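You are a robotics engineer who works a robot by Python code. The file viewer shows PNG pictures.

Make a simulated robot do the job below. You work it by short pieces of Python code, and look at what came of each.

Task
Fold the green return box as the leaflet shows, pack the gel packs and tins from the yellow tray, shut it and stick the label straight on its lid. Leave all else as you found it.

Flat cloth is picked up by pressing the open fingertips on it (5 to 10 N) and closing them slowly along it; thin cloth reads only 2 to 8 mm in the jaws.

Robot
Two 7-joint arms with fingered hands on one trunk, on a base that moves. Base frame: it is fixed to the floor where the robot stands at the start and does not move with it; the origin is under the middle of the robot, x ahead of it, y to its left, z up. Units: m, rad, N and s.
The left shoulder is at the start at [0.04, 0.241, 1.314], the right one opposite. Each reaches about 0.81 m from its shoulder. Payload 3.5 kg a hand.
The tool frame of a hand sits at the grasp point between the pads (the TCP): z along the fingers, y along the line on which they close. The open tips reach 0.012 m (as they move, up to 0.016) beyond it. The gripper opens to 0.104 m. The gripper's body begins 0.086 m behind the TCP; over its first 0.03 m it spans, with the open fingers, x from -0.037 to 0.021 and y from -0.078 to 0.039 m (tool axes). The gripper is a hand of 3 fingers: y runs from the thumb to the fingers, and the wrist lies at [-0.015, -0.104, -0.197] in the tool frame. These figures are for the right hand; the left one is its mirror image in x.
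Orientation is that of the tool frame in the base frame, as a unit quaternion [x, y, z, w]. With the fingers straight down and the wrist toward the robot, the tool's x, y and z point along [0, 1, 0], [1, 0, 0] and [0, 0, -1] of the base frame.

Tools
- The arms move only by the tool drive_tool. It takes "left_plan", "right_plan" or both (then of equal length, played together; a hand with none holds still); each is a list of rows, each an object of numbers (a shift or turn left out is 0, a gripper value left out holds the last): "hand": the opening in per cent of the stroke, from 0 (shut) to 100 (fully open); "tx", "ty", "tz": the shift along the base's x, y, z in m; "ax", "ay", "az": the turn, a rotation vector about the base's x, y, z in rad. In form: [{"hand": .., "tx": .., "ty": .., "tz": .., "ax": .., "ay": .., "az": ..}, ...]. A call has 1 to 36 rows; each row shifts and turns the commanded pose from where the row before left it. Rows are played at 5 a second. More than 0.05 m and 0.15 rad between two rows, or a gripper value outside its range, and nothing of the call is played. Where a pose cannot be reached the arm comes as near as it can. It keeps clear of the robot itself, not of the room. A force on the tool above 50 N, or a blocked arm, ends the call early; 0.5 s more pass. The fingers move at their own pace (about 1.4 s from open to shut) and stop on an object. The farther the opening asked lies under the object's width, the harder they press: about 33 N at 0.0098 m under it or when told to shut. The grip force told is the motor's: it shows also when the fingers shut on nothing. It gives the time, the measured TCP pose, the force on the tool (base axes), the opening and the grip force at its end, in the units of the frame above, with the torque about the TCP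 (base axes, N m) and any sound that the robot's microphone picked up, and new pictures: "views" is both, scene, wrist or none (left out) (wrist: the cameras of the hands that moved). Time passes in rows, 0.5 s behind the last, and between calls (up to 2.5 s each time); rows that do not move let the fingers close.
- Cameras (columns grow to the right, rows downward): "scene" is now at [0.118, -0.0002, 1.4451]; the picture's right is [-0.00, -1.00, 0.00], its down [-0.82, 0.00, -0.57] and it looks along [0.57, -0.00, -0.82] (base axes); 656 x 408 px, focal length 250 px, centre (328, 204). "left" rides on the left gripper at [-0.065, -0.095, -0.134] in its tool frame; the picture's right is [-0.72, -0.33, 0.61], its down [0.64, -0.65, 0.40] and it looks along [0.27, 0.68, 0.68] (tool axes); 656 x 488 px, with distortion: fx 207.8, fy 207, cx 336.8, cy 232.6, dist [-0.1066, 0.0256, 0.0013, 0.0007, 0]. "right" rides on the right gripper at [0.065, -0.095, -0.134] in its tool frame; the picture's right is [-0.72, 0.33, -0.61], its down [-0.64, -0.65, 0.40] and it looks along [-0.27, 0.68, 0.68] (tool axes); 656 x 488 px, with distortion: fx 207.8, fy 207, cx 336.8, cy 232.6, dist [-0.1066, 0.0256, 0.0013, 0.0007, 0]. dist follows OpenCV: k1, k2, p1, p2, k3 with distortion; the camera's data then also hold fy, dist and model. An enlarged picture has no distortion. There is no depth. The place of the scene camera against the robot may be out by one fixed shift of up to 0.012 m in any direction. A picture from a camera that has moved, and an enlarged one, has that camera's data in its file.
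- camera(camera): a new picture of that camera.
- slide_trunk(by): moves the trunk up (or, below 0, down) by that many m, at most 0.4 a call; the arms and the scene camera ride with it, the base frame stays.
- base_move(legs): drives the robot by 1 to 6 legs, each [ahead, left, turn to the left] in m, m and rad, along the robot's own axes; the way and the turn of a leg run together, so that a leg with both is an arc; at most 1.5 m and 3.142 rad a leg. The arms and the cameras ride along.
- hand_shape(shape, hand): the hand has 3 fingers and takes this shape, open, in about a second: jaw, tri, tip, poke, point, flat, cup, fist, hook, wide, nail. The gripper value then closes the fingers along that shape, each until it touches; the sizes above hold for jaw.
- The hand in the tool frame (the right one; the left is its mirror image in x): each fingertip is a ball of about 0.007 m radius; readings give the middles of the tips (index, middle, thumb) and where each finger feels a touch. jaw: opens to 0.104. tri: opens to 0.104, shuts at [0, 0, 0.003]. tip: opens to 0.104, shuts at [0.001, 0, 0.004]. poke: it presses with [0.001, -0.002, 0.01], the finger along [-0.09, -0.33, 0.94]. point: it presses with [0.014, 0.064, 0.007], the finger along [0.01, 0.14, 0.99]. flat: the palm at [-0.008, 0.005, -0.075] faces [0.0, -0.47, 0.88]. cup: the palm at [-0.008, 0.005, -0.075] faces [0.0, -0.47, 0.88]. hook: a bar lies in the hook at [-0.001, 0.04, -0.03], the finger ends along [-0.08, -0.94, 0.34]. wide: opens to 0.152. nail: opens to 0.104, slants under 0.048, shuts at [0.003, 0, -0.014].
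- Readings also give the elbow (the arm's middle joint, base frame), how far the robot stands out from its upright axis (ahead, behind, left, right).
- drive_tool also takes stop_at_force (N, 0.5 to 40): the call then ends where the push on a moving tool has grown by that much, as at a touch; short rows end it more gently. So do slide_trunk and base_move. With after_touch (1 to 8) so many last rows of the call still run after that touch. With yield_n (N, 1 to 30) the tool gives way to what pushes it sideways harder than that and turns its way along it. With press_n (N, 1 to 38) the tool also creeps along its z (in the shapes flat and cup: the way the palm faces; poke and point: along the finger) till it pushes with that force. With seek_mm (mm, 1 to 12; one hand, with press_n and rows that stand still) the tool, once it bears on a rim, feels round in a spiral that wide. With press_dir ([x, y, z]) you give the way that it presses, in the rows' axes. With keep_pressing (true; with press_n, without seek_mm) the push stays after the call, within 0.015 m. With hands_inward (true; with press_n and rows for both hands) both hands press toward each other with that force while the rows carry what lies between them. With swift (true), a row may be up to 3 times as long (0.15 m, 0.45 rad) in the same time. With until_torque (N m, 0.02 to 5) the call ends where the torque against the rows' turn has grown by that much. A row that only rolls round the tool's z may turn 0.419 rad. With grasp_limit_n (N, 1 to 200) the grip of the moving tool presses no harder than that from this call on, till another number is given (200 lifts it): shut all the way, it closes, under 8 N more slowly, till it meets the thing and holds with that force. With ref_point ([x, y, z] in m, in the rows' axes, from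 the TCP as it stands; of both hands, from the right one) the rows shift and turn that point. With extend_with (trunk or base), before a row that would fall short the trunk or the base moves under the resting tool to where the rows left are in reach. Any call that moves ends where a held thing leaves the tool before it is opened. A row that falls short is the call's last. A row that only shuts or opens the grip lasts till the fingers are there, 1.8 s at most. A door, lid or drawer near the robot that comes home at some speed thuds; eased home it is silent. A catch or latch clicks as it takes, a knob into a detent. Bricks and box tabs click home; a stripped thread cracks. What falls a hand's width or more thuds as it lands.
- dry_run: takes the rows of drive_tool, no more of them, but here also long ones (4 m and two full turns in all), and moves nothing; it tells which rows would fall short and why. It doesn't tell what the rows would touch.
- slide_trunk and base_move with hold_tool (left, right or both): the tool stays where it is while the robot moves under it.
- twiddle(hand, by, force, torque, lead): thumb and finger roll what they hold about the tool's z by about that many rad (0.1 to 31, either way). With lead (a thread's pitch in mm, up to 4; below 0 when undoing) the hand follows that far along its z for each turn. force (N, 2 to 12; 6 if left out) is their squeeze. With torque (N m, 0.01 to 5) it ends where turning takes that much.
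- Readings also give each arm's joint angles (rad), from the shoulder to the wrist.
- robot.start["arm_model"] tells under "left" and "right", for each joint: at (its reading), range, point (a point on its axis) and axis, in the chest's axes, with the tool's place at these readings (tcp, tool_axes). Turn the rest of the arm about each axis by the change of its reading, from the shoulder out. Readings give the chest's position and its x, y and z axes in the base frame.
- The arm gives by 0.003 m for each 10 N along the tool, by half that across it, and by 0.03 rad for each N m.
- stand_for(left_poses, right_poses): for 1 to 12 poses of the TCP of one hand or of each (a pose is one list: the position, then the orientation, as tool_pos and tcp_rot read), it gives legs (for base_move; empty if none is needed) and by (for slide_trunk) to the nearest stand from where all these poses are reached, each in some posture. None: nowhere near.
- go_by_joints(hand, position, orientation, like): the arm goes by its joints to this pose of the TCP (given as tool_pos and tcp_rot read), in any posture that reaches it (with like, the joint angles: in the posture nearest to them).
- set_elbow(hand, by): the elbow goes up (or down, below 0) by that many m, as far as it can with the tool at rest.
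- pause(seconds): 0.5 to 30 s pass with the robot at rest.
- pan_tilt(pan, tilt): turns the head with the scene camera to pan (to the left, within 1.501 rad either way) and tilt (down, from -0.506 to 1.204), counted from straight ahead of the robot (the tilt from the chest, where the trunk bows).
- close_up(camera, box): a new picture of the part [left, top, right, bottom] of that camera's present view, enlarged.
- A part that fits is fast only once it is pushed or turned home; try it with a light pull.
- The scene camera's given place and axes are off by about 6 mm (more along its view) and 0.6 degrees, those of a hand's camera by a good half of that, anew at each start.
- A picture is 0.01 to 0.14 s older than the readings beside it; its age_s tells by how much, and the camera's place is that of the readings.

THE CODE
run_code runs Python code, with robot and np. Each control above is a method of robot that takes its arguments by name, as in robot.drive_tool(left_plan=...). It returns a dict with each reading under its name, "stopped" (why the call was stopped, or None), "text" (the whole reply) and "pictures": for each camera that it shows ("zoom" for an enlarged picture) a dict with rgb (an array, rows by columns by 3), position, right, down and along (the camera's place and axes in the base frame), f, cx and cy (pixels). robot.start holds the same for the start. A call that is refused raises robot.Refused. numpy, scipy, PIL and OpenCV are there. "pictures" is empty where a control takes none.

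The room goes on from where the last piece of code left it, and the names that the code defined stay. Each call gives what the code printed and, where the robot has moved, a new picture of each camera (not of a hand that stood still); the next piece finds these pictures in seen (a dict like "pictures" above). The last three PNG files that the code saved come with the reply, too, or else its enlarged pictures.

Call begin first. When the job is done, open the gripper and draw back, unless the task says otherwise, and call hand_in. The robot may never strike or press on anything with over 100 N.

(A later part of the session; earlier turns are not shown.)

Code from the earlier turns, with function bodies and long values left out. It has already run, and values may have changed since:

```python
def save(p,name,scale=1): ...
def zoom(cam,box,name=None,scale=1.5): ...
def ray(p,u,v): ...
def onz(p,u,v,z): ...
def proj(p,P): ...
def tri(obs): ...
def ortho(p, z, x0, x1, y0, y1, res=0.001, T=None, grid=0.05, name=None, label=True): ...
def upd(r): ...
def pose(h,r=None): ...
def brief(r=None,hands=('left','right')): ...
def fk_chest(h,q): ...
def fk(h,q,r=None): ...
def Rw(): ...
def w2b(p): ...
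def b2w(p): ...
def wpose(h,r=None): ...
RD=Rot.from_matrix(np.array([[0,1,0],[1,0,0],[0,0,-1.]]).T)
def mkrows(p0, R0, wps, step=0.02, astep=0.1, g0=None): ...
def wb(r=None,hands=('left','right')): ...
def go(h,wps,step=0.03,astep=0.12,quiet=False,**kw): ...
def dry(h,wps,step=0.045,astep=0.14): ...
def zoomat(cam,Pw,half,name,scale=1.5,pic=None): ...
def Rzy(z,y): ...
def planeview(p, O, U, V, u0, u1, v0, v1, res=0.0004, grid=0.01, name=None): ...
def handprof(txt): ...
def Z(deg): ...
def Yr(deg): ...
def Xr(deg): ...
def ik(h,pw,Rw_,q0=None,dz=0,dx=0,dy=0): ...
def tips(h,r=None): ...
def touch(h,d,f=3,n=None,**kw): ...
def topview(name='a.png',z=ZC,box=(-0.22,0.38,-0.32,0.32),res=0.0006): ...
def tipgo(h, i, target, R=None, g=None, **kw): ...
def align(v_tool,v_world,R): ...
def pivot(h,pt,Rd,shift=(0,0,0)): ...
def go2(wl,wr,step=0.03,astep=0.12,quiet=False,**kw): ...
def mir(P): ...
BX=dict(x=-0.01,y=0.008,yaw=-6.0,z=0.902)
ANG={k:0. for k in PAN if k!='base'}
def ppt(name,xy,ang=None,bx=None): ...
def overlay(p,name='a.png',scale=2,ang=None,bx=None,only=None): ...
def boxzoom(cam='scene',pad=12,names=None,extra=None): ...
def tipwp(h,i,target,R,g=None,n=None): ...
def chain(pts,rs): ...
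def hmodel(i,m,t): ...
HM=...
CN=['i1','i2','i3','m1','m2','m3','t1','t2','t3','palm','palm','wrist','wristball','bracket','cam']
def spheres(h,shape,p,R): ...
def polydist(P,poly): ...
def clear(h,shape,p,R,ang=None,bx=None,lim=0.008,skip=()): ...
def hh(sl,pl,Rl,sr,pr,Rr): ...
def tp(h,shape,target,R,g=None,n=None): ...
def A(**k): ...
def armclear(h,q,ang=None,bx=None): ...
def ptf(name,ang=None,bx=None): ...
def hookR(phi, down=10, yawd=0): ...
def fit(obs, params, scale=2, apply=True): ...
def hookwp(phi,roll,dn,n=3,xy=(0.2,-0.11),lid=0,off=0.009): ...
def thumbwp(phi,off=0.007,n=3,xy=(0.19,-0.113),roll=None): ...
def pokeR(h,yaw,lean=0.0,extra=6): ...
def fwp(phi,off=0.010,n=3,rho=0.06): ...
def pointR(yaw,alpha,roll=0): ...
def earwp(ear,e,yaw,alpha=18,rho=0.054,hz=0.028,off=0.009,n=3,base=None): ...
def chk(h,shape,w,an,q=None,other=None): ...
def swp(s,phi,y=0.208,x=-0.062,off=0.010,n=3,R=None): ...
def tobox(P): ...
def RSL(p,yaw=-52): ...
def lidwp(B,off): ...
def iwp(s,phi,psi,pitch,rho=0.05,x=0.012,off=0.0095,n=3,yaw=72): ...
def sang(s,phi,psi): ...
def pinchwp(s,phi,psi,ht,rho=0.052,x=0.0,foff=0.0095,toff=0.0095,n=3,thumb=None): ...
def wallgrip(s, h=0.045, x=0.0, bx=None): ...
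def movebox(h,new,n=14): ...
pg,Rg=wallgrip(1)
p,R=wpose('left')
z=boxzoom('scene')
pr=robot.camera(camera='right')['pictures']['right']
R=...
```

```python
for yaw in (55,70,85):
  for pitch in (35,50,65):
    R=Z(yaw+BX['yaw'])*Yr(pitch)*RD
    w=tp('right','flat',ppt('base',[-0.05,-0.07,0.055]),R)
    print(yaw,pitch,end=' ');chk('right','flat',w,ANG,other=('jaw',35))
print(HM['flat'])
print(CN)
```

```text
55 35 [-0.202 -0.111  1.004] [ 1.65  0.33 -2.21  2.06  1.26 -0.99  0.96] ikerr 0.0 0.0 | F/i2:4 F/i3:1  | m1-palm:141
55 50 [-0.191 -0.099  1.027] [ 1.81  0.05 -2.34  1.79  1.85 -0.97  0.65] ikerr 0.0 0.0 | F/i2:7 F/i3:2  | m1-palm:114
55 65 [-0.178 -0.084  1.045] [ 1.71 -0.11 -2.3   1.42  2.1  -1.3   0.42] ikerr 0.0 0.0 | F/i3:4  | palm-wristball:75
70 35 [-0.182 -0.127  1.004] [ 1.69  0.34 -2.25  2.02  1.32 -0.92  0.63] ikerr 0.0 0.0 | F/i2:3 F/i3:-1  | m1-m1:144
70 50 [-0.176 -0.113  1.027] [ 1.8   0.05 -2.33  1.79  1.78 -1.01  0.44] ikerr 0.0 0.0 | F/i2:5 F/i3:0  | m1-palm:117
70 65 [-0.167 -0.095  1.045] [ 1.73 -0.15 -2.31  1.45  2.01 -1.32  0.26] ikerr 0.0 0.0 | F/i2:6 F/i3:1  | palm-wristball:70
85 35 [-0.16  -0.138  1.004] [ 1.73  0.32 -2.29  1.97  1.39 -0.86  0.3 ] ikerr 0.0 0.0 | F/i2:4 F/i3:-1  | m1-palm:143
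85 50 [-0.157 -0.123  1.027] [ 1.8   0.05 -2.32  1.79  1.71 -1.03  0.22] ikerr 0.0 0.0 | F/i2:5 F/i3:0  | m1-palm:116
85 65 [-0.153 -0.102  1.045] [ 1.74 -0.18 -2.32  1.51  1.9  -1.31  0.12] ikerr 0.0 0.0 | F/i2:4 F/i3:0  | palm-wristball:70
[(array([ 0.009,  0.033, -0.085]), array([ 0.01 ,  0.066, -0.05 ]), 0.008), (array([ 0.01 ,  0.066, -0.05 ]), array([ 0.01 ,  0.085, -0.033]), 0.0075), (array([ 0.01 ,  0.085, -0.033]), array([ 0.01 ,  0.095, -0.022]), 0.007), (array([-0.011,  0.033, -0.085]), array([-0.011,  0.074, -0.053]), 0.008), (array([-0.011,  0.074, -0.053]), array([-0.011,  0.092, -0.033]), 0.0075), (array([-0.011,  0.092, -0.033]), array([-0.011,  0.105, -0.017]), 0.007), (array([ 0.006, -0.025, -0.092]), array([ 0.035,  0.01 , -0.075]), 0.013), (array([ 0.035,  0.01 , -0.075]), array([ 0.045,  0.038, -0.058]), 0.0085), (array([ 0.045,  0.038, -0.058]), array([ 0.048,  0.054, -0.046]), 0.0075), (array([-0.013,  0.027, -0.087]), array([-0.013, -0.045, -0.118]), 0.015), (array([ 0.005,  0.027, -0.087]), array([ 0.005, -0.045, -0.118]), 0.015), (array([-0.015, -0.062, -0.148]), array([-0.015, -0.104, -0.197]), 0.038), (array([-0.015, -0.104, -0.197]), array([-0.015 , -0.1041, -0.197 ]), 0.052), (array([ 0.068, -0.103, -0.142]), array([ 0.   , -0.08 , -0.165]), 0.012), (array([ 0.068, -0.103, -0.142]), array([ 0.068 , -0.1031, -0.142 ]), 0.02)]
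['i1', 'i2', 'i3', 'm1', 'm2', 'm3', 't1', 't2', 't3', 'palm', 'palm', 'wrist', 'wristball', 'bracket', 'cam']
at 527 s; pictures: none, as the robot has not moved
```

```python
upd(robot.hand_shape(shape='flat',hand='right'))
R=Z(75+BX['yaw'])*Yr(48)*RD
w0=tp('right','flat',ppt('base',[-0.035,-0.068,0.11]),R)
w1=tp('right','flat',ppt('base',[-0.035,-0.068,0.048]),R)
w2=tp('right','flat',ppt('base',[-0.066,-0.068,0.048]),R,None,8)
chk('right','flat',w0,ANG);chk('right','flat',w1,ANG)
go('right',[(np.array([-0.13,-0.25,1.08]),Z(65)*Yr(25)*RD,None),w0],quiet=True)
go('right',[w1],step=0.015,quiet=True)
go('right',[w2],stop_at_force=5)
z=boxzoom('scene');overlay(z,'b.png')
```

```text
[-0.155 -0.119  1.079] [ 1.94  0.11 -2.28  1.84  1.86 -1.04  0.29] ikerr 0.0 0.0 |   | 
[-0.155 -0.119  1.017] [ 1.77  0.08 -2.33  1.75  1.73 -0.99  0.33] ikerr 0.0 0.0 |   | 
right W [-0.1858 -0.1158  1.0167] z [-0.26 -0.7  -0.67] y [ 0.24  0.62 -0.74] Fw [-0.7  0.3  0.8] w 0.0001 gf 0.0 flat q [1.543, 0.23, -2.058, 1.857, 1.456, -1.283, 0.456]
  > right_touch: [[0.0186, 0.0948, -0.0251], -, -]
at 534 s; pictures: scene, right, b.png
```

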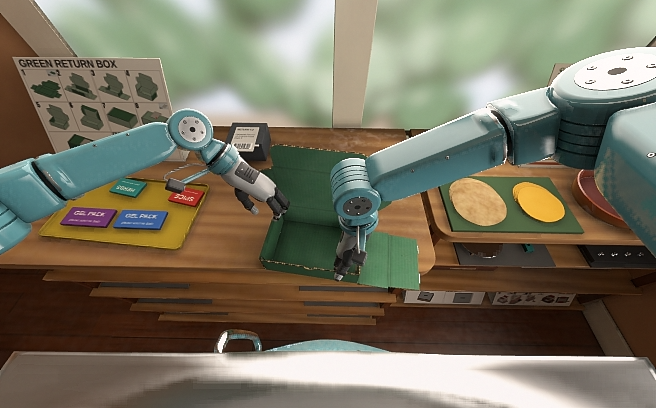

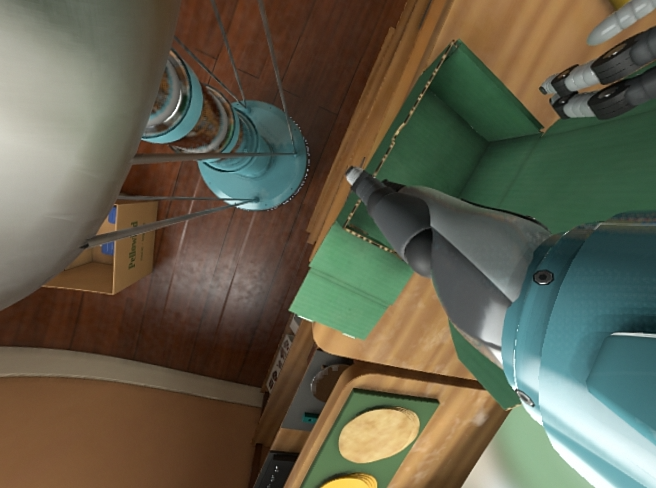

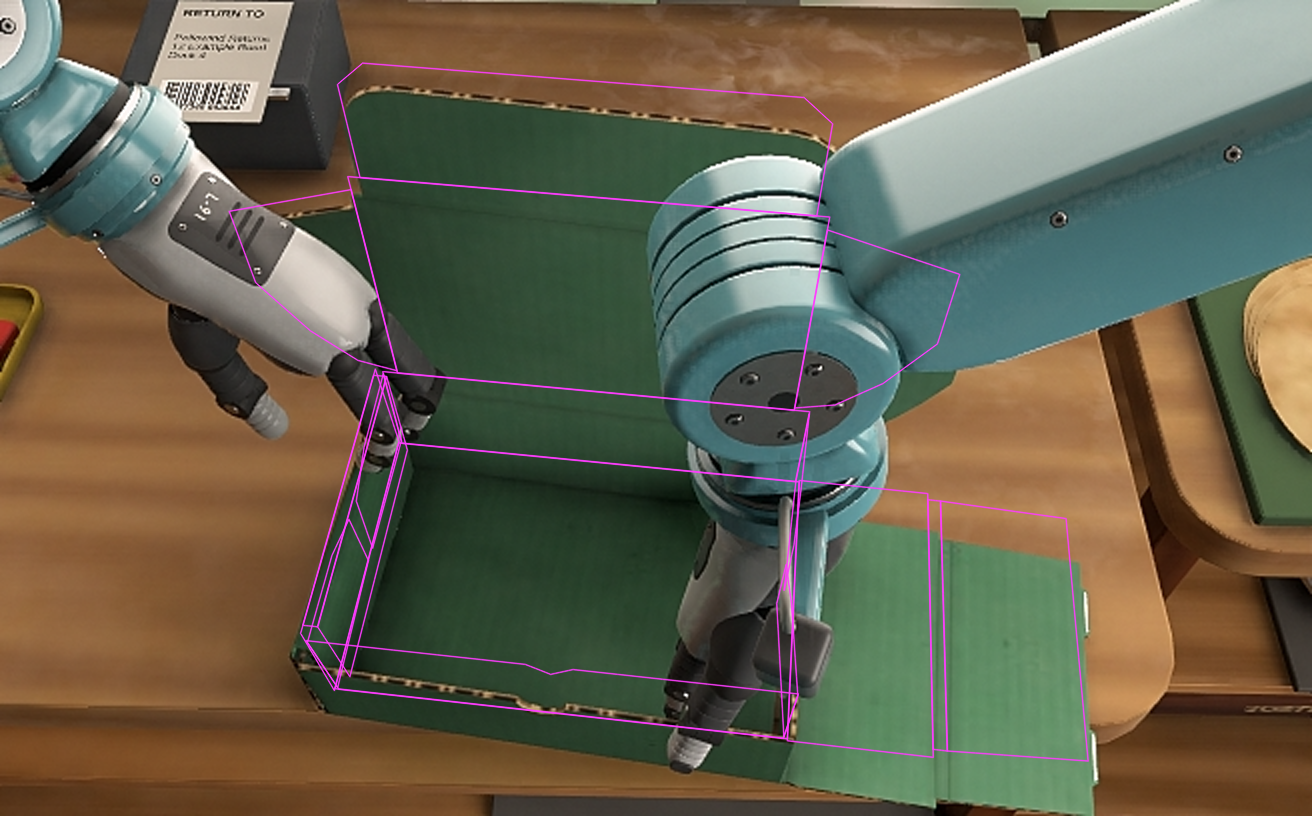

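```python
p,R=wpose('right')
go('right',[(p+[0.012,0,0.005],R,None),(p+[0.015,0,0.06],R,None),(np.array([-0.19,-0.27,1.04]),Z(58)*Yr(10)*RD,None),(np.array([-0.22,-0.32,0.99]),Z(55)*Yr(0)*RD,None)])
BX.update(x=-0.092,yaw=-8)
z=boxzoom('scene',pad=20);overlay(z,'b.png')
pr=robot.camera(camera='right')['pictures']['right'];overlay(pr,'c.png')
```

```text
right W [-0.2188 -0.323   0.9862] z [-0.  0. -1.] y [0.57 0.82 0.  ] Fw [-0.3  1.   0.1] w 0.0001 gf 0.1 flat q [1.401, 1.58, -2.239, 2.201, 1.241, -0.274, -0.358]
at 537 s; pictures: scene, right, b.png, c.png
```

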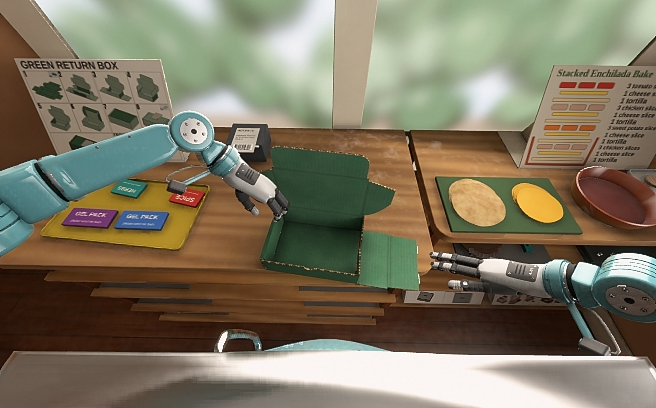

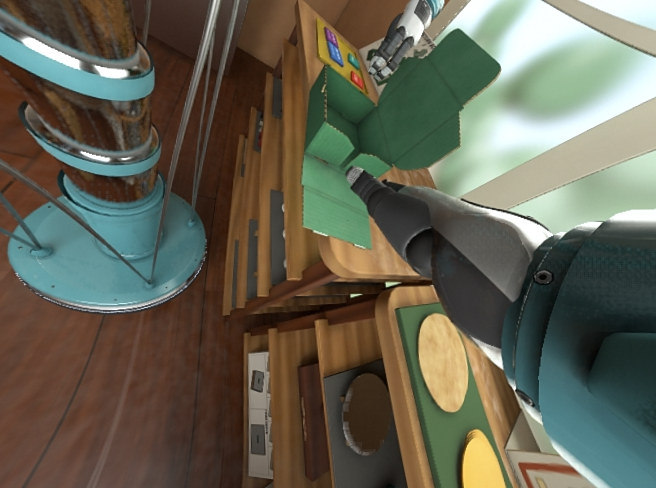

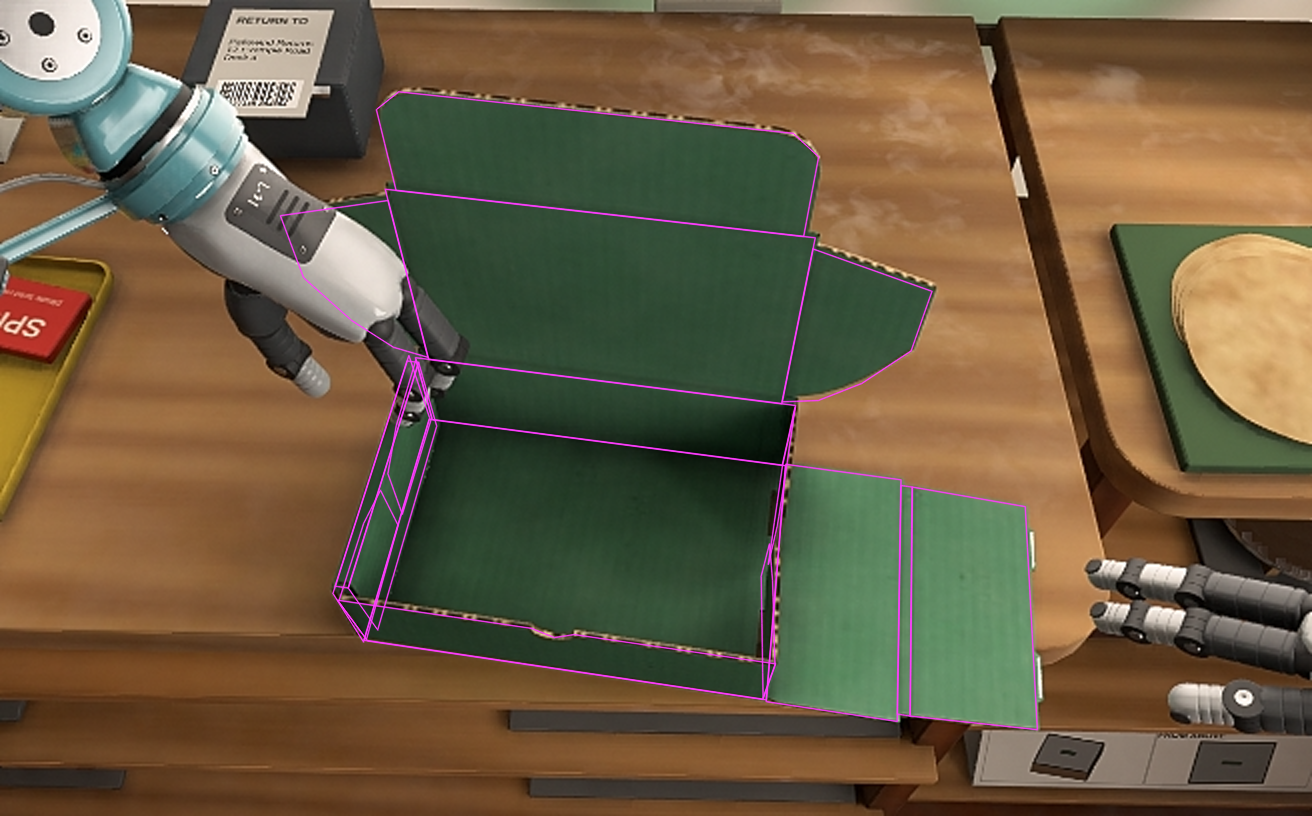

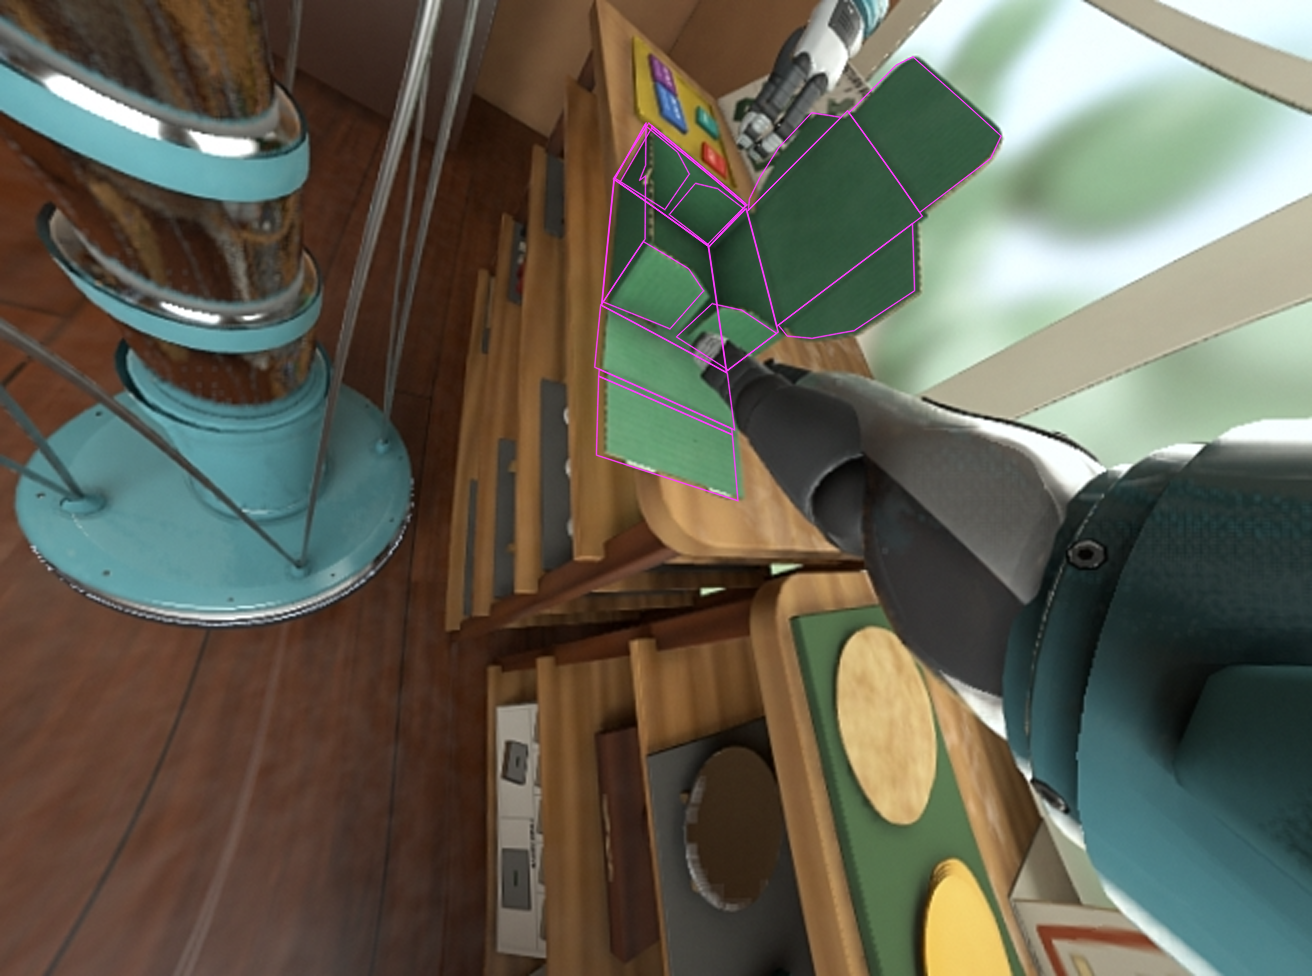

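```python
BX.update(x=-0.0915);ANG['SR']=0
RH=pokeR('left',-45,0,-6)
for y in (-0.01,0.02,0.05):
    wl=tp('left','poke',ppt('base',[0.01,y,0.007]),RH);chk('left','poke',wl,ANG)
RS=Z(58+BX['yaw'])*Yr(-2)*RD
q=None
seq=[(0,0.21,-0.11,0.016),(0,0.21,-0.064,0.016),(0,0.21,-0.064,0.009),(10,0.205,-0.064,0.009),(25,0.20,-0.062,0.009),(40,0.195,-0.06,0.009),(55,0.19,-0.06,0.009),(70,0.19,-0.06,0.009)]
for phi,y,x,off in seq:
    w=swp(-1,phi,y,x,off,R=RS);print(phi,ppt('SR',[x,-y,-off],A(SR=phi)).round(3),end=' ');q=chk('right','flat',w,A(SR=phi),q)
```

```text
[-0.085  0.011  0.912] [ 0.27  0.42 -0.82  1.65  0.77 -0.67 -0.29] ikerr 0.0 0.0 | base/i3:0 table/i3:2  | 
[-0.081  0.041  0.912] [ 0.29  0.51 -0.84  1.66  0.88 -0.63 -0.32] ikerr 0.0 0.0 | base/i3:0 table/i3:2  | 
[-0.076  0.071  0.912] [ 0.34  0.61 -0.89  1.65  1.   -0.57 -0.36] ikerr 0.0 0.0 | base/i3:0 IL/t1:7 table/i3:2  | 
0 [-0.23  -0.175  0.886] [-0.305 -0.248  0.866] [ 1.01  1.05 -2.52  2.06  2.23  0.67 -1.29] ikerr 0.0 0.0 |   | 
0 [-0.184 -0.181  0.886] [-0.26  -0.254  0.866] [ 1.11  1.04 -2.49  2.    2.28  0.55 -1.26] ikerr 0.0 0.0 | IR/m2:-6 IR/m3:-6  | 
0 [-0.184 -0.181  0.893] [-0.26  -0.254  0.873] [ 1.13  1.05 -2.51  2.03  2.3   0.55 -1.28] ikerr 0.0 0.0 | IR/m2:0 IR/m3:-6  | 
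10 [-0.183 -0.176  0.909] [-0.259 -0.249  0.889] [ 1.19  1.07 -2.54  2.09  2.36  0.56 -1.34] ikerr 0.0 0.0 | spR/m3:6 IR/m2:-2 IR/m3:-6  | 
25 [-0.18  -0.167  0.93 ] [-0.256 -0.24   0.91 ] [ 1.26  1.09 -2.57  2.17  2.47  0.57 -1.44] ikerr 0.0 0.0 | SR/m3:8 spR/m3:2 IR/i3:7 IR/m1:8 IR/m2:-6 IR/m3:-7  | 
40 [-0.176 -0.154  0.947] [-0.252 -0.227  0.927] [ 1.31  1.08 -2.57  2.24  2.58  0.6  -1.53] ikerr 0.0 0.0 | SR/i3:6 SR/m3:4 spR/i3:6 spR/m3:-1 IR/i3:5 IR/m1:0 IR/m2:-7 IR/m3:-5  | 
55 [-0.174 -0.137  0.958] [-0.249 -0.21   0.939] [ 1.34  1.04 -2.57  2.29  2.66  0.66 -1.57] ikerr 0.0 0.0 | SR/i3:3 SR/m3:1 spR/i3:5 spR/m3:-1 IR/i3:5 IR/m1:4 IR/m2:-1 IR/m3:0  | 
70 [-0.172 -0.121  0.969] [-0.247 -0.194  0.95 ] [ 1.36  0.99 -2.56  2.33  2.73  0.72 -1.59] ikerr 0.0 0.0 | SR/i3:4 SR/m3:1 spR/i3:6 spR/m3:0 IR/i3:6 IR/m2:5 IR/m3:0  |
at 537 s; pictures: none, as the robot has not moved
```

```python
for yaw,pit in ((50,-15),(50,-28),(62,-28),(40,-25)):
  RS=Z(yaw+BX['yaw'])*Yr(pit)*RD
  q=None;print('yaw',yaw,'pitch',pit)
  for phi,y,x,off in [(0,0.20,-0.064,0.009),(25,0.195,-0.064,0.009),(50,0.19,-0.062,0.009),(70,0.19,-0.06,0.009)]:
    w=swp(-1,phi,y,x,off,R=RS);print(phi,end=' ');q=chk('right','flat',w,A(SR=phi),q)
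    cam=w[0]+w[1].apply([0.068,-0.103,-0.142]);print('      cam',cam.round(3),'dist torso',round(np.hypot(cam[0]+0.465,cam[1]+0.017),3))
```

```text
yaw 50 pitch -15
0 [-0.262 -0.228  0.85 ] [ 0.69  1.03 -2.18  1.87  1.89  0.74 -0.98] ikerr 0.0 0.0 | SR/m3:8 spR/m3:2 IR/m2:-1 IR/m3:-6  | 
      cam [-0.409 -0.269  0.961] dist torso 0.258
25 [-0.261 -0.22   0.885] [ 0.75  1.1  -2.19  2.02  1.99  0.73 -1.12] ikerr 0.0 0.0 | SR/i3:6 SR/m3:4 spR/m3:-1 IR/m2:-3 IR/m3:-4  | 
      cam [-0.408 -0.26   0.996] dist torso 0.25
50 [-0.256 -0.199  0.911] [ 0.8   1.1  -2.2   2.14  2.14  0.75 -1.27] ikerr 0.0 0.0 | SR/i3:4 SR/m3:1 spR/i3:7 spR/m3:0 IR/m2:1 IR/m3:0  | 
      cam [-0.403 -0.239  1.022] dist torso 0.231
70 [-0.251 -0.178  0.927] [ 0.84  1.07 -2.2   2.21  2.25  0.8  -1.37] ikerr 0.0 0.0 | SR/i3:2 SR/m3:1 spR/i3:5 spR/m3:0 IR/i3:6 IR/m2:7 IR/m3:0  | 
      cam [-0.398 -0.219  1.037] dist torso 0.213
yaw 50 pitch -28
0 [-0.253 -0.22   0.83 ] [ 0.48  0.93 -2.03  1.58  1.48  0.91 -0.63] ikerr 0.0 0.0 | SR/m3:8 spR/m3:2 IR/m2:-1 IR/m3:-5  | 
      cam [-0.416 -0.275  0.907] dist torso 0.263
25 [-0.252 -0.211  0.864] [ 0.51  1.02 -2.02  1.76  1.54  0.86 -0.75] ikerr 0.0 0.0 | SR/i3:7 SR/m3:4 spR/m3:0 IR/m2:1 IR/m3:-1  | 
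      cam [-0.415 -0.266  0.941] dist torso 0.254
50 [-0.247 -0.191  0.89 ] [ 0.54  1.04 -2.    1.89  1.64  0.82 -0.89] ikerr 0.0 0.0 | SR/i3:4 SR/m3:1 spR/i3:8 spR/m3:0 IR/m2:6 IR/m3:0  | 
      cam [-0.41  -0.246  0.967] dist torso 0.235
70 [-0.242 -0.17   0.906] [ 0.55  1.03 -1.99  1.97  1.75  0.81 -1.01] ikerr 0.0 0.0 | SR/i3:2 SR/m3:1 spR/i3:6 spR/m3:0 IR/i3:7 IR/m3:1  | 
      cam [-0.405 -0.225  0.983] dist torso 0.217
yaw 62 pitch -28
0 [-0.242 -0.234  0.83 ] [ 0.62  0.94 -2.13  1.48  1.2   0.83 -0.38] ikerr 0.0 0.0 | SR/m3:8 spR/m3:2 IR/m2:-4 IR/m3:-6  | 
      cam [-0.389 -0.321  0.907] dist torso 0.313
25 [-0.24  -0.225  0.864] [ 0.67  1.04 -2.11  1.67  1.23  0.74 -0.47] ikerr 0.0 0.0 | SR/m3:4 spR/m3:0 IR/m2:-1 IR/m3:-1  | 
      cam [-0.388 -0.313  0.941] dist torso 0.305
50 [-0.236 -0.204  0.89 ] [ 0.69  1.08 -2.08  1.81  1.33  0.66 -0.59] ikerr 0.0 0.0 | SR/i3:7 SR/m3:1 spR/m3:0 IR/m2:7 IR/m3:0  | 
      cam [-0.383 -0.292  0.967] dist torso 0.287
70 [-0.231 -0.184  0.906] [ 0.7   1.09 -2.04  1.9   1.44  0.6  -0.72] ikerr 0.0 0.0 | SR/i3:5 SR/m3:1 spR/i3:8 spR/m3:0 IR/m3:1  | 
      cam [-0.378 -0.271  0.983] dist torso 0.269
yaw 40 pitch -25
0 [-0.264 -0.209  0.834] [ 0.42  0.91 -2.01  1.7   1.75  1.01 -0.86] ikerr 0.0 0.0 | SR/i3:6 SR/m3:8 spR/m3:2 IR/m2:1 IR/m3:-4  | 
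      cam [-0.43  -0.232  0.919] dist torso 0.218
25 [-0.262 -0.2    0.869] [ 0.45  0.98 -2.01  1.87  1.81  1.   -0.98] ikerr 0.0 0.0 | SR/i3:5 SR/m3:4 spR/m3:0 IR/m2:1 IR/m3:-2  | 
      cam [-0.428 -0.224  0.954] dist torso 0.21
50 [-0.257 -0.179  0.895] [ 0.48  0.99 -2.    1.99  1.9   1.   -1.11] ikerr 0.0 0.0 | SR/i3:2 SR/m3:1 spR/i3:6 spR/m3:0 IR/m2:4 IR/m3:0  | 
      cam [-0.423 -0.203  0.98 ] dist torso 0.191
70 [-0.252 -0.159  0.911] [ 0.49  0.96 -1.99  2.06  1.99  1.02 -1.21] ikerr 0.0 0.0 | SR/i3:0 SR/m3:1 spR/i3:4 spR/m3:0 IR/i3:6 IR/m3:1  | 
      cam [-0.419 -0.182  0.996] dist torso 0.172
at 537 s; pictures: none, as the robot has not moved
```

```python
for yaw,pit in ((50,-42),(58,-42)):
  RS=Z(yaw+BX['yaw'])*Yr(pit)*RD
  q=None;print('yaw',yaw,'pitch',pit)
  for phi,y,x,off in [(0,0.20,-0.11,0.016),(0,0.20,-0.062,0.009),(25,0.195,-0.062,0.009),(50,0.19,-0.06,0.009),(70,0.19,-0.06,0.009)]:
    w=swp(-1,phi,y,x,off,R=RS);print(phi,end=' ');q=chk('right','flat',w,A(SR=phi),q)
    cam=w[0]+w[1].apply([0.068,-0.103,-0.142]);wr=w[0]+w[1].apply([-0.015,-0.104,-0.197]);print('      cam',cam.round(3),'dist torso',round(np.hypot(cam[0]+0.465,cam[1]+0.017),3),wr.round(3))
RS=Z(52+BX['yaw'])*Yr(-40)*RD
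dry('right',[(np.array([-0.29,-0.30,0.93]),Z(50)*Yr(-20)*RD,None),swp(-1,0,0.20,-0.11,0.018,R=RS)])
```

```text
yaw 50 pitch -42
0 [-0.286 -0.202  0.804] [ 0.26  0.7  -1.99  1.15  1.25  1.27 -0.42] ikerr 0.0 0.0 |   | 
      cam [-0.459 -0.266  0.84 ] dist torso 0.249 [-0.431 -0.353  0.881]
0 [-0.238 -0.208  0.811] [ 0.35  0.73 -1.98  1.17  1.26  1.2  -0.36] ikerr 0.0 0.0 | SR/m3:8 spR/m3:2 IR/m2:-1 IR/m3:-3  | 
      cam [-0.411 -0.273  0.847] dist torso 0.261 [-0.383 -0.359  0.888]
25 [-0.237 -0.2    0.846] [ 0.4   0.84 -1.97  1.4   1.28  1.13 -0.47] ikerr 0.0 0.0 | SR/i3:6 SR/m3:4 spR/m3:0 IR/m2:4 IR/m3:0  | 
      cam [-0.41  -0.264  0.882] dist torso 0.253 [-0.382 -0.351  0.922]
50 [-0.232 -0.179  0.872] [ 0.42  0.88 -1.95  1.57  1.33  1.06 -0.59] ikerr 0.0 0.0 | SR/i3:3 SR/m3:1 spR/i3:6 spR/m3:0 IR/m3:1  | 
      cam [-0.405 -0.243  0.908] dist torso 0.234 [-0.377 -0.33   0.948]
70 [-0.229 -0.158  0.887] [ 0.43  0.89 -1.93  1.66  1.38  1.02 -0.68] ikerr 0.0 0.0 | SR/i3:2 SR/m3:1 spR/i3:6 spR/m3:0 IR/m3:1  | 
      cam [-0.402 -0.223  0.924] dist torso 0.215 [-0.374 -0.309  0.964]
yaw 58 pitch -42
0 [-0.28  -0.209  0.804] [ 0.34  0.72 -2.06  1.1   1.14  1.25 -0.31] ikerr 0.0 0.0 |   | 
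      cam [-0.442 -0.297  0.84 ] dist torso 0.281 [-0.403 -0.379  0.881]
0 [-0.232 -0.216  0.811] [ 0.43  0.73 -2.06  1.1   1.14  1.2  -0.23] ikerr 0.0 0.0 | SR/m3:8 spR/m3:2 IR/m2:-3 IR/m3:-3  | 
      cam [-0.395 -0.304  0.847] dist torso 0.295 [-0.355 -0.386  0.888]
25 [-0.231 -0.207  0.846] [ 0.49  0.85 -2.05  1.34  1.15  1.11 -0.34] ikerr 0.0 0.0 | SR/i3:8 SR/m3:4 spR/m3:0 IR/m2:4 IR/m3:0  | 
      cam [-0.394 -0.295  0.882] dist torso 0.287 [-0.354 -0.377  0.922]
50 [-0.226 -0.187  0.872] [ 0.53  0.9  -2.03  1.51  1.19  1.02 -0.43] ikerr 0.0 0.0 | SR/i3:5 SR/m3:1 spR/i3:8 spR/m3:0 IR/m3:1  | 
      cam [-0.389 -0.274  0.908] dist torso 0.268 [-0.349 -0.356  0.948]
70 [-0.223 -0.166  0.887] [ 0.55  0.91 -2.01  1.61  1.24  0.96 -0.52] ikerr 0.0 0.0 | SR/i3:4 SR/m3:1 spR/i3:7 spR/m3:0 IR/m3:1  | 
      cam [-0.386 -0.254  0.924] dist torso 0.25 [-0.346 -0.336  0.964]
every row is in reach
right fingertips at the last pose, as now bent (base frame): [[0.348, -0.314, 0.889], [0.373, -0.313, 0.891], [0.304, -0.343, 0.881]]
at 537 s; pictures: scene
```

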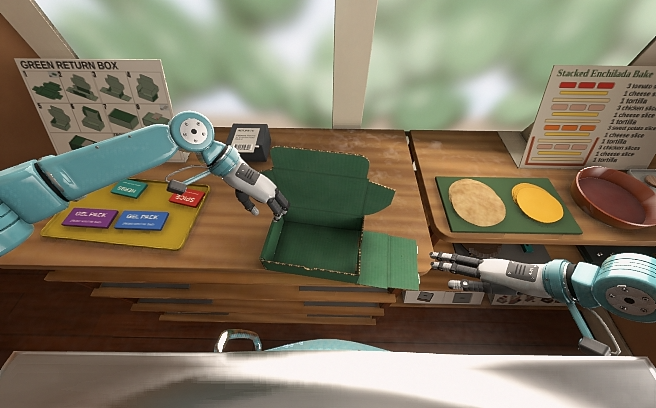

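```python
upd(robot.hand_shape(shape='poke',hand='left'))
RH=pokeR('left',-45,0,-6)
go('left',[tp('left','poke',ppt('base',[0.005,0.03,0.12]),RH),tp('left','poke',ppt('base',[0.01,0.0,0.06]),RH),tp('left','poke',ppt('base',[0.01,0.0,0.012]),RH)],quiet=True)
go('left',[(None,None,None,8)],press_n=9,keep_pressing=True,press_dir=[0,0,-1])
print(tobox(tips('left')).round(4))
go('right',[(np.array([-0.29,-0.30,0.93]),Z(50)*Yr(-20)*RD,None),swp(-1,0,0.20,-0.11,0.018,R=RS,n=9)])
print(tobox(tips('right')).round(4))
```

```text
left W [-0.0822  0.0226  0.9123] z [ 0.06 -0.24 -0.97] y [ 0.59 -0.77  0.23] Fw [-1.5  2.7 10.6] w 0.0003 gf 0.1 poke q [0.604, 0.611, -1.297, 1.655, 0.709, -0.424, 0.166]
  > left_mean force: [-1.01, 1.11, 7.53]
  > left_touch: [[-0.0038, 0.0019, 0.0102], -, -]
  > right_mean force: [-0.23, 0.04, 0.17]
[[ 0.007   0.0052  0.0071]
 [ 0.0071  0.0259  0.054 ]
 [-0.0023  0.013   0.0501]]
right W [-0.2878 -0.2057  0.8056] z [ 0.46  0.45 -0.77] y [0.55 0.53 0.64] Fw [-0.1 -0.6 -0.8] w 0.0001 gf 0.0 flat q [0.3, 0.75, -2.016, 1.218, 1.246, 1.22, -0.429]
  > left_touch: [[-0.0032, 0.0051, 0.0108], -, -]
[[-0.1366 -0.195  -0.0154]
 [-0.113  -0.2008 -0.0133]
 [-0.1872 -0.2128 -0.0234]]
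at 546 s; pictures: scene, right, left
```

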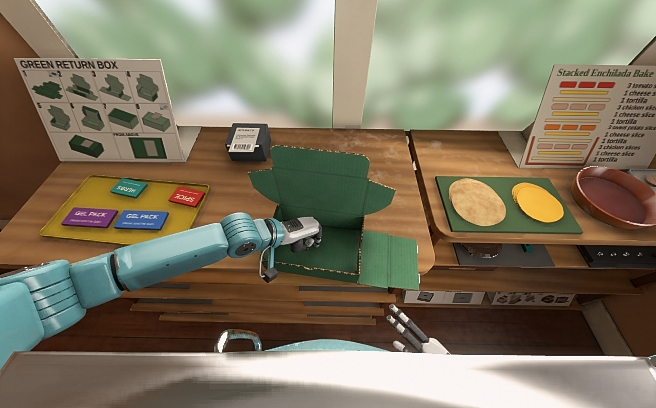

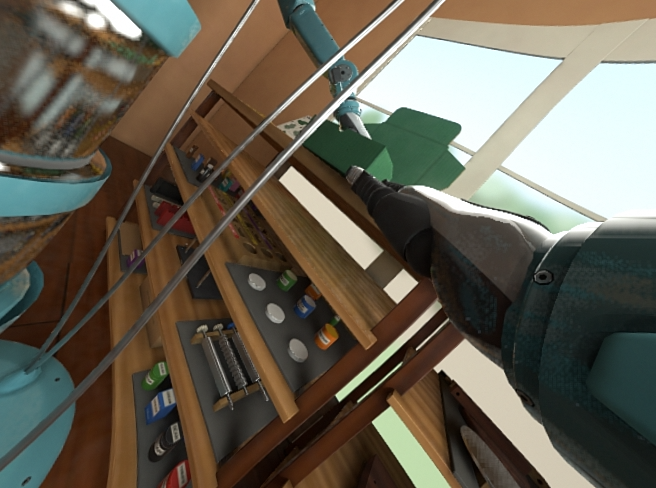

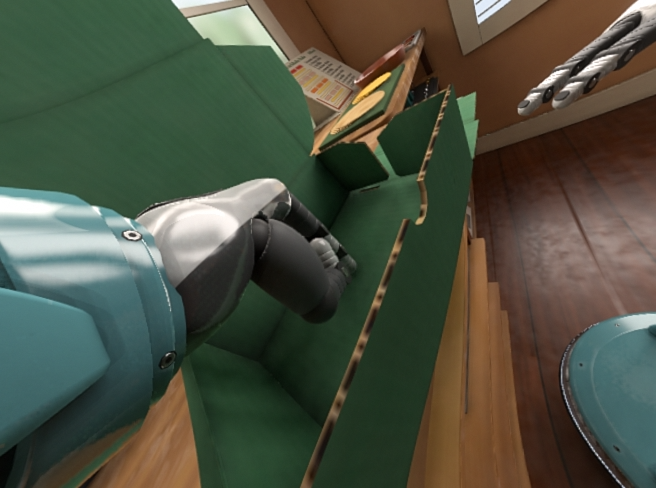

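```python
go('right',[swp(-1,0,0.20,-0.059,0.020,R=RS,n=6),(None,None,None,2)],quiet=True);print(tobox(tips('right')).round(4))
go('right',[swp(-1,0,0.20,-0.059,0.009,R=RS,n=3),swp(-1,12,0.198,-0.059,0.009,R=RS,n=4),swp(-1,25,0.195,-0.059,0.009,R=RS,n=4),swp(-1,40,0.192,-0.059,0.009,R=RS,n=4),swp(-1,55,0.19,-0.059,0.009,R=RS,n=4),(None,None,None,2)])
print(tobox(tips('right')).round(4))
ANG['SR']=55
z=boxzoom('scene',pad=15);overlay(z,'b.png')
```

```text
[[-0.0857 -0.1932 -0.0192]
 [-0.0621 -0.1991 -0.0171]
 [-0.1363 -0.2109 -0.0271]]
right W [-0.2304 -0.1809  0.8812] z [ 0.46  0.45 -0.77] y [0.55 0.53 0.64] Fw [ 0.3 -1.9 -1.5] w 0.096 gf 0.2 flat q [0.492, 0.937, -1.986, 1.66, 1.344, 0.991, -0.613]
  > left_mean force: [-1.11, 1.56, 9.61]
  > left_touch: [[-0.0054, -0.0112, 0.0042], -, -]
  > right_mean force: [-0.43, -0.96, -1.0]
  > right_touch: [[0.0143, 0.1027, -0.0227], -, -]
[[-0.0834 -0.1647  0.0595]
 [-0.0589 -0.168   0.0565]
 [-0.1338 -0.1802  0.0522]]
at 553 s; pictures: scene, right, b.png
```

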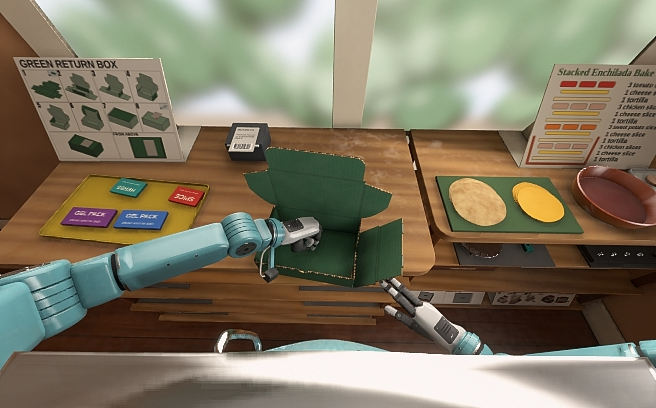

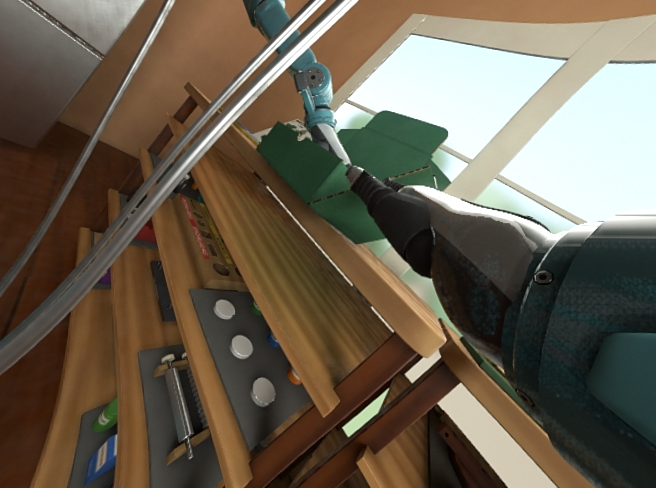

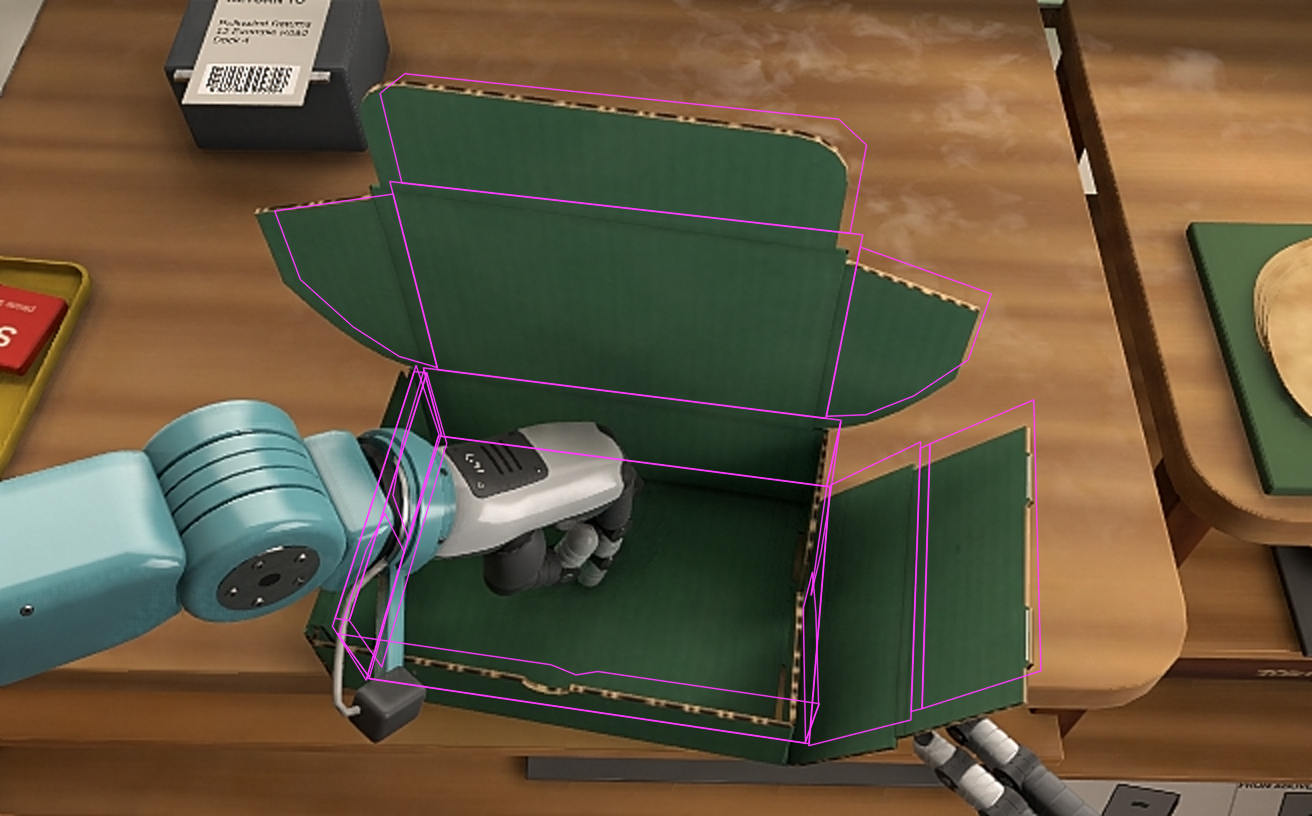

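```python
fit([(z,'IR',(0.068,-0.263),(1027,428)),(z,'IR',(-0.068,-0.263),(1025,703)),(z,'F',(-0.1455,-0.113),(792,724)),(z,'lid',(0.287,-0.105),(847,250)),(z,'lid',(0.287,0.105),(371,186)),(z,'F',(-0.1455,0.113),(311,639)),(z,'base',(-0.074,-0.115),(790,763)),(z,'B',(0.143,-0.113),(827,430))],['x','y','yaw','F','B','SR'])
overlay(z,'b.png');print(tobox(tips('right')).round(4),tobox(tips('left')).round(4))
```

```text
{'x': -0.0982, 'y': 0.0275, 'yaw': -9.4945, 'F': 86.8402, 'B': 88.0181, 'SR': 52.6397} res px [ 1. -2.  1. -1.  1. -1. -1. -1.  2. -0.  1.  1. -4. -1. -0.  5.]
[[-0.0708 -0.1752  0.0595]
 [-0.0463 -0.1778  0.0565]
 [-0.1208 -0.192   0.0522]] [[0.0068 0.0033 0.0068]
 [0.0158 0.0181 0.0503]
 [0.0068 0.0049 0.0464]]
at 553 s; pictures: b.png
```

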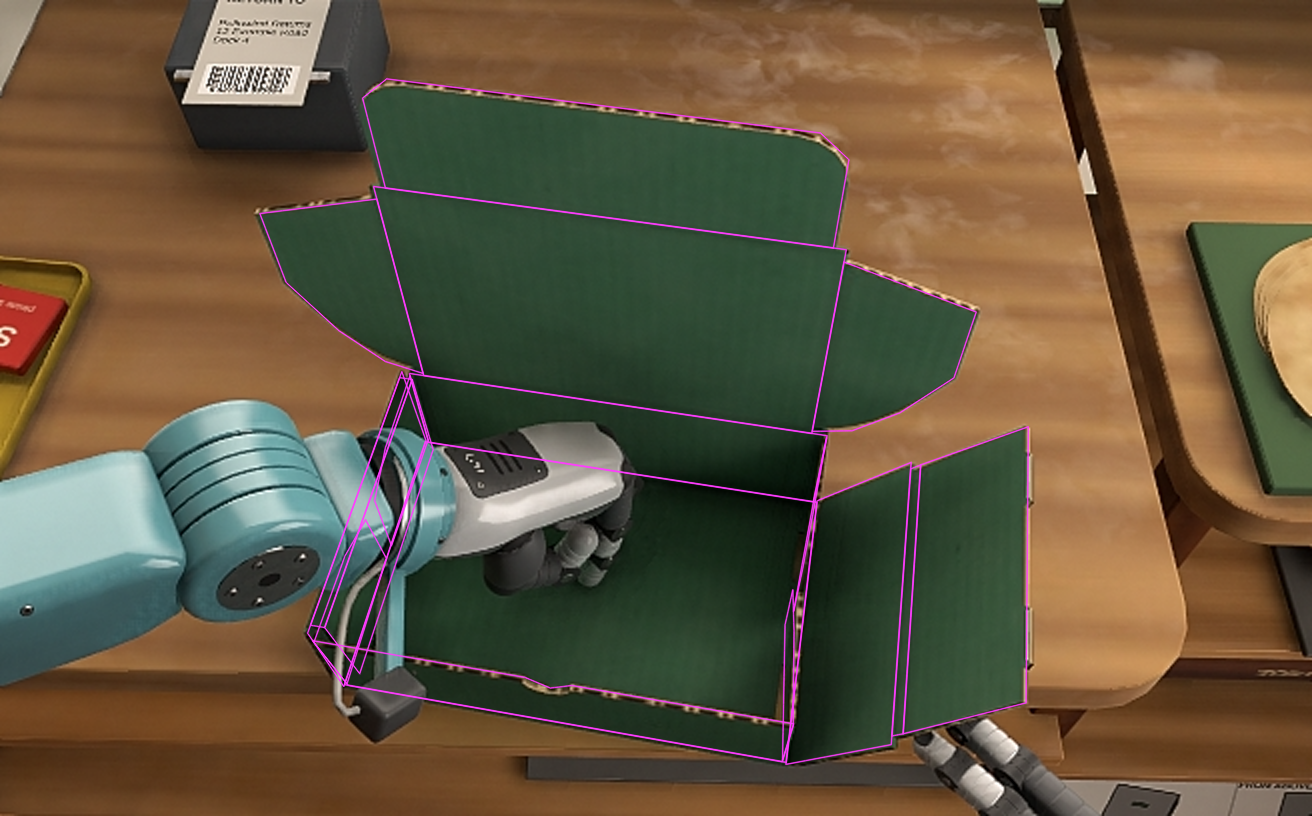

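```python
RS=Z(56+BX['yaw'])*Yr(-38)*RD
wps=[swp(-1,62,0.19,-0.042,0.009,R=RS,n=4),swp(-1,70,0.188,-0.038,0.009,R=RS,n=4),swp(-1,80,0.186,-0.034,0.009,R=RS,n=5)]
q=None
for w,ph in zip(wps,(62,70,80)): q=chk('right','flat',w,A(SR=ph),q,other='poke')
go('right',wps+[(None,None,None,2)],stop_at_force=5)
ANG['SR']=80
z=boxzoom('scene',pad=15);overlay(z,'b.png')
pl=robot.camera(camera='left')['pictures']['left'];overlay(pl,'c.png')
```

```text
[-0.224 -0.167  0.887] [ 0.54  0.95 -1.98  1.72  1.38  0.89 -0.65] ikerr 0.0 0.0 | SR/i3:-1 SR/m3:1 spR/i3:-1 spR/m3:0 IR/i3:2 IR/m3:1  | i1-m3:148
[-0.218 -0.158  0.89 ] [ 0.54  0.94 -1.97  1.74  1.41  0.87 -0.68] ikerr 0.0 0.0 | SR/i3:-2 SR/m3:0 spR/i3:-1 spR/m3:0 IR/i3:3 IR/m3:2  | i1-m3:138
[-0.212 -0.146  0.893] [ 0.55  0.92 -1.95  1.75  1.44  0.85 -0.72] ikerr 0.0 0.0 | SR/i3:-2 SR/m3:0 spR/i3:-1 spR/m3:0 IR/i3:4 IR/m3:3  | i1-m3:125
right W [-0.2138 -0.1428  0.8961] z [ 0.43  0.46 -0.78] y [0.53 0.56 0.63] Fw [-3.  -1.4  2.6] w 0.0 gf 0.0 flat q [0.562, 0.911, -1.976, 1.747, 1.433, 0.871, -0.705]
  > left_mean force: [-0.65, 2.87, 8.94]
  > left_touch: [[-0.0045, -0.0047, 0.0084], -, -]
  > right_mean force: [-2.49, -2.48, 2.55]
  > right_touch: [[0.0156, 0.1036, -0.0239], -, -]
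at 556 s; pictures: scene, right, b.png, c.png
```

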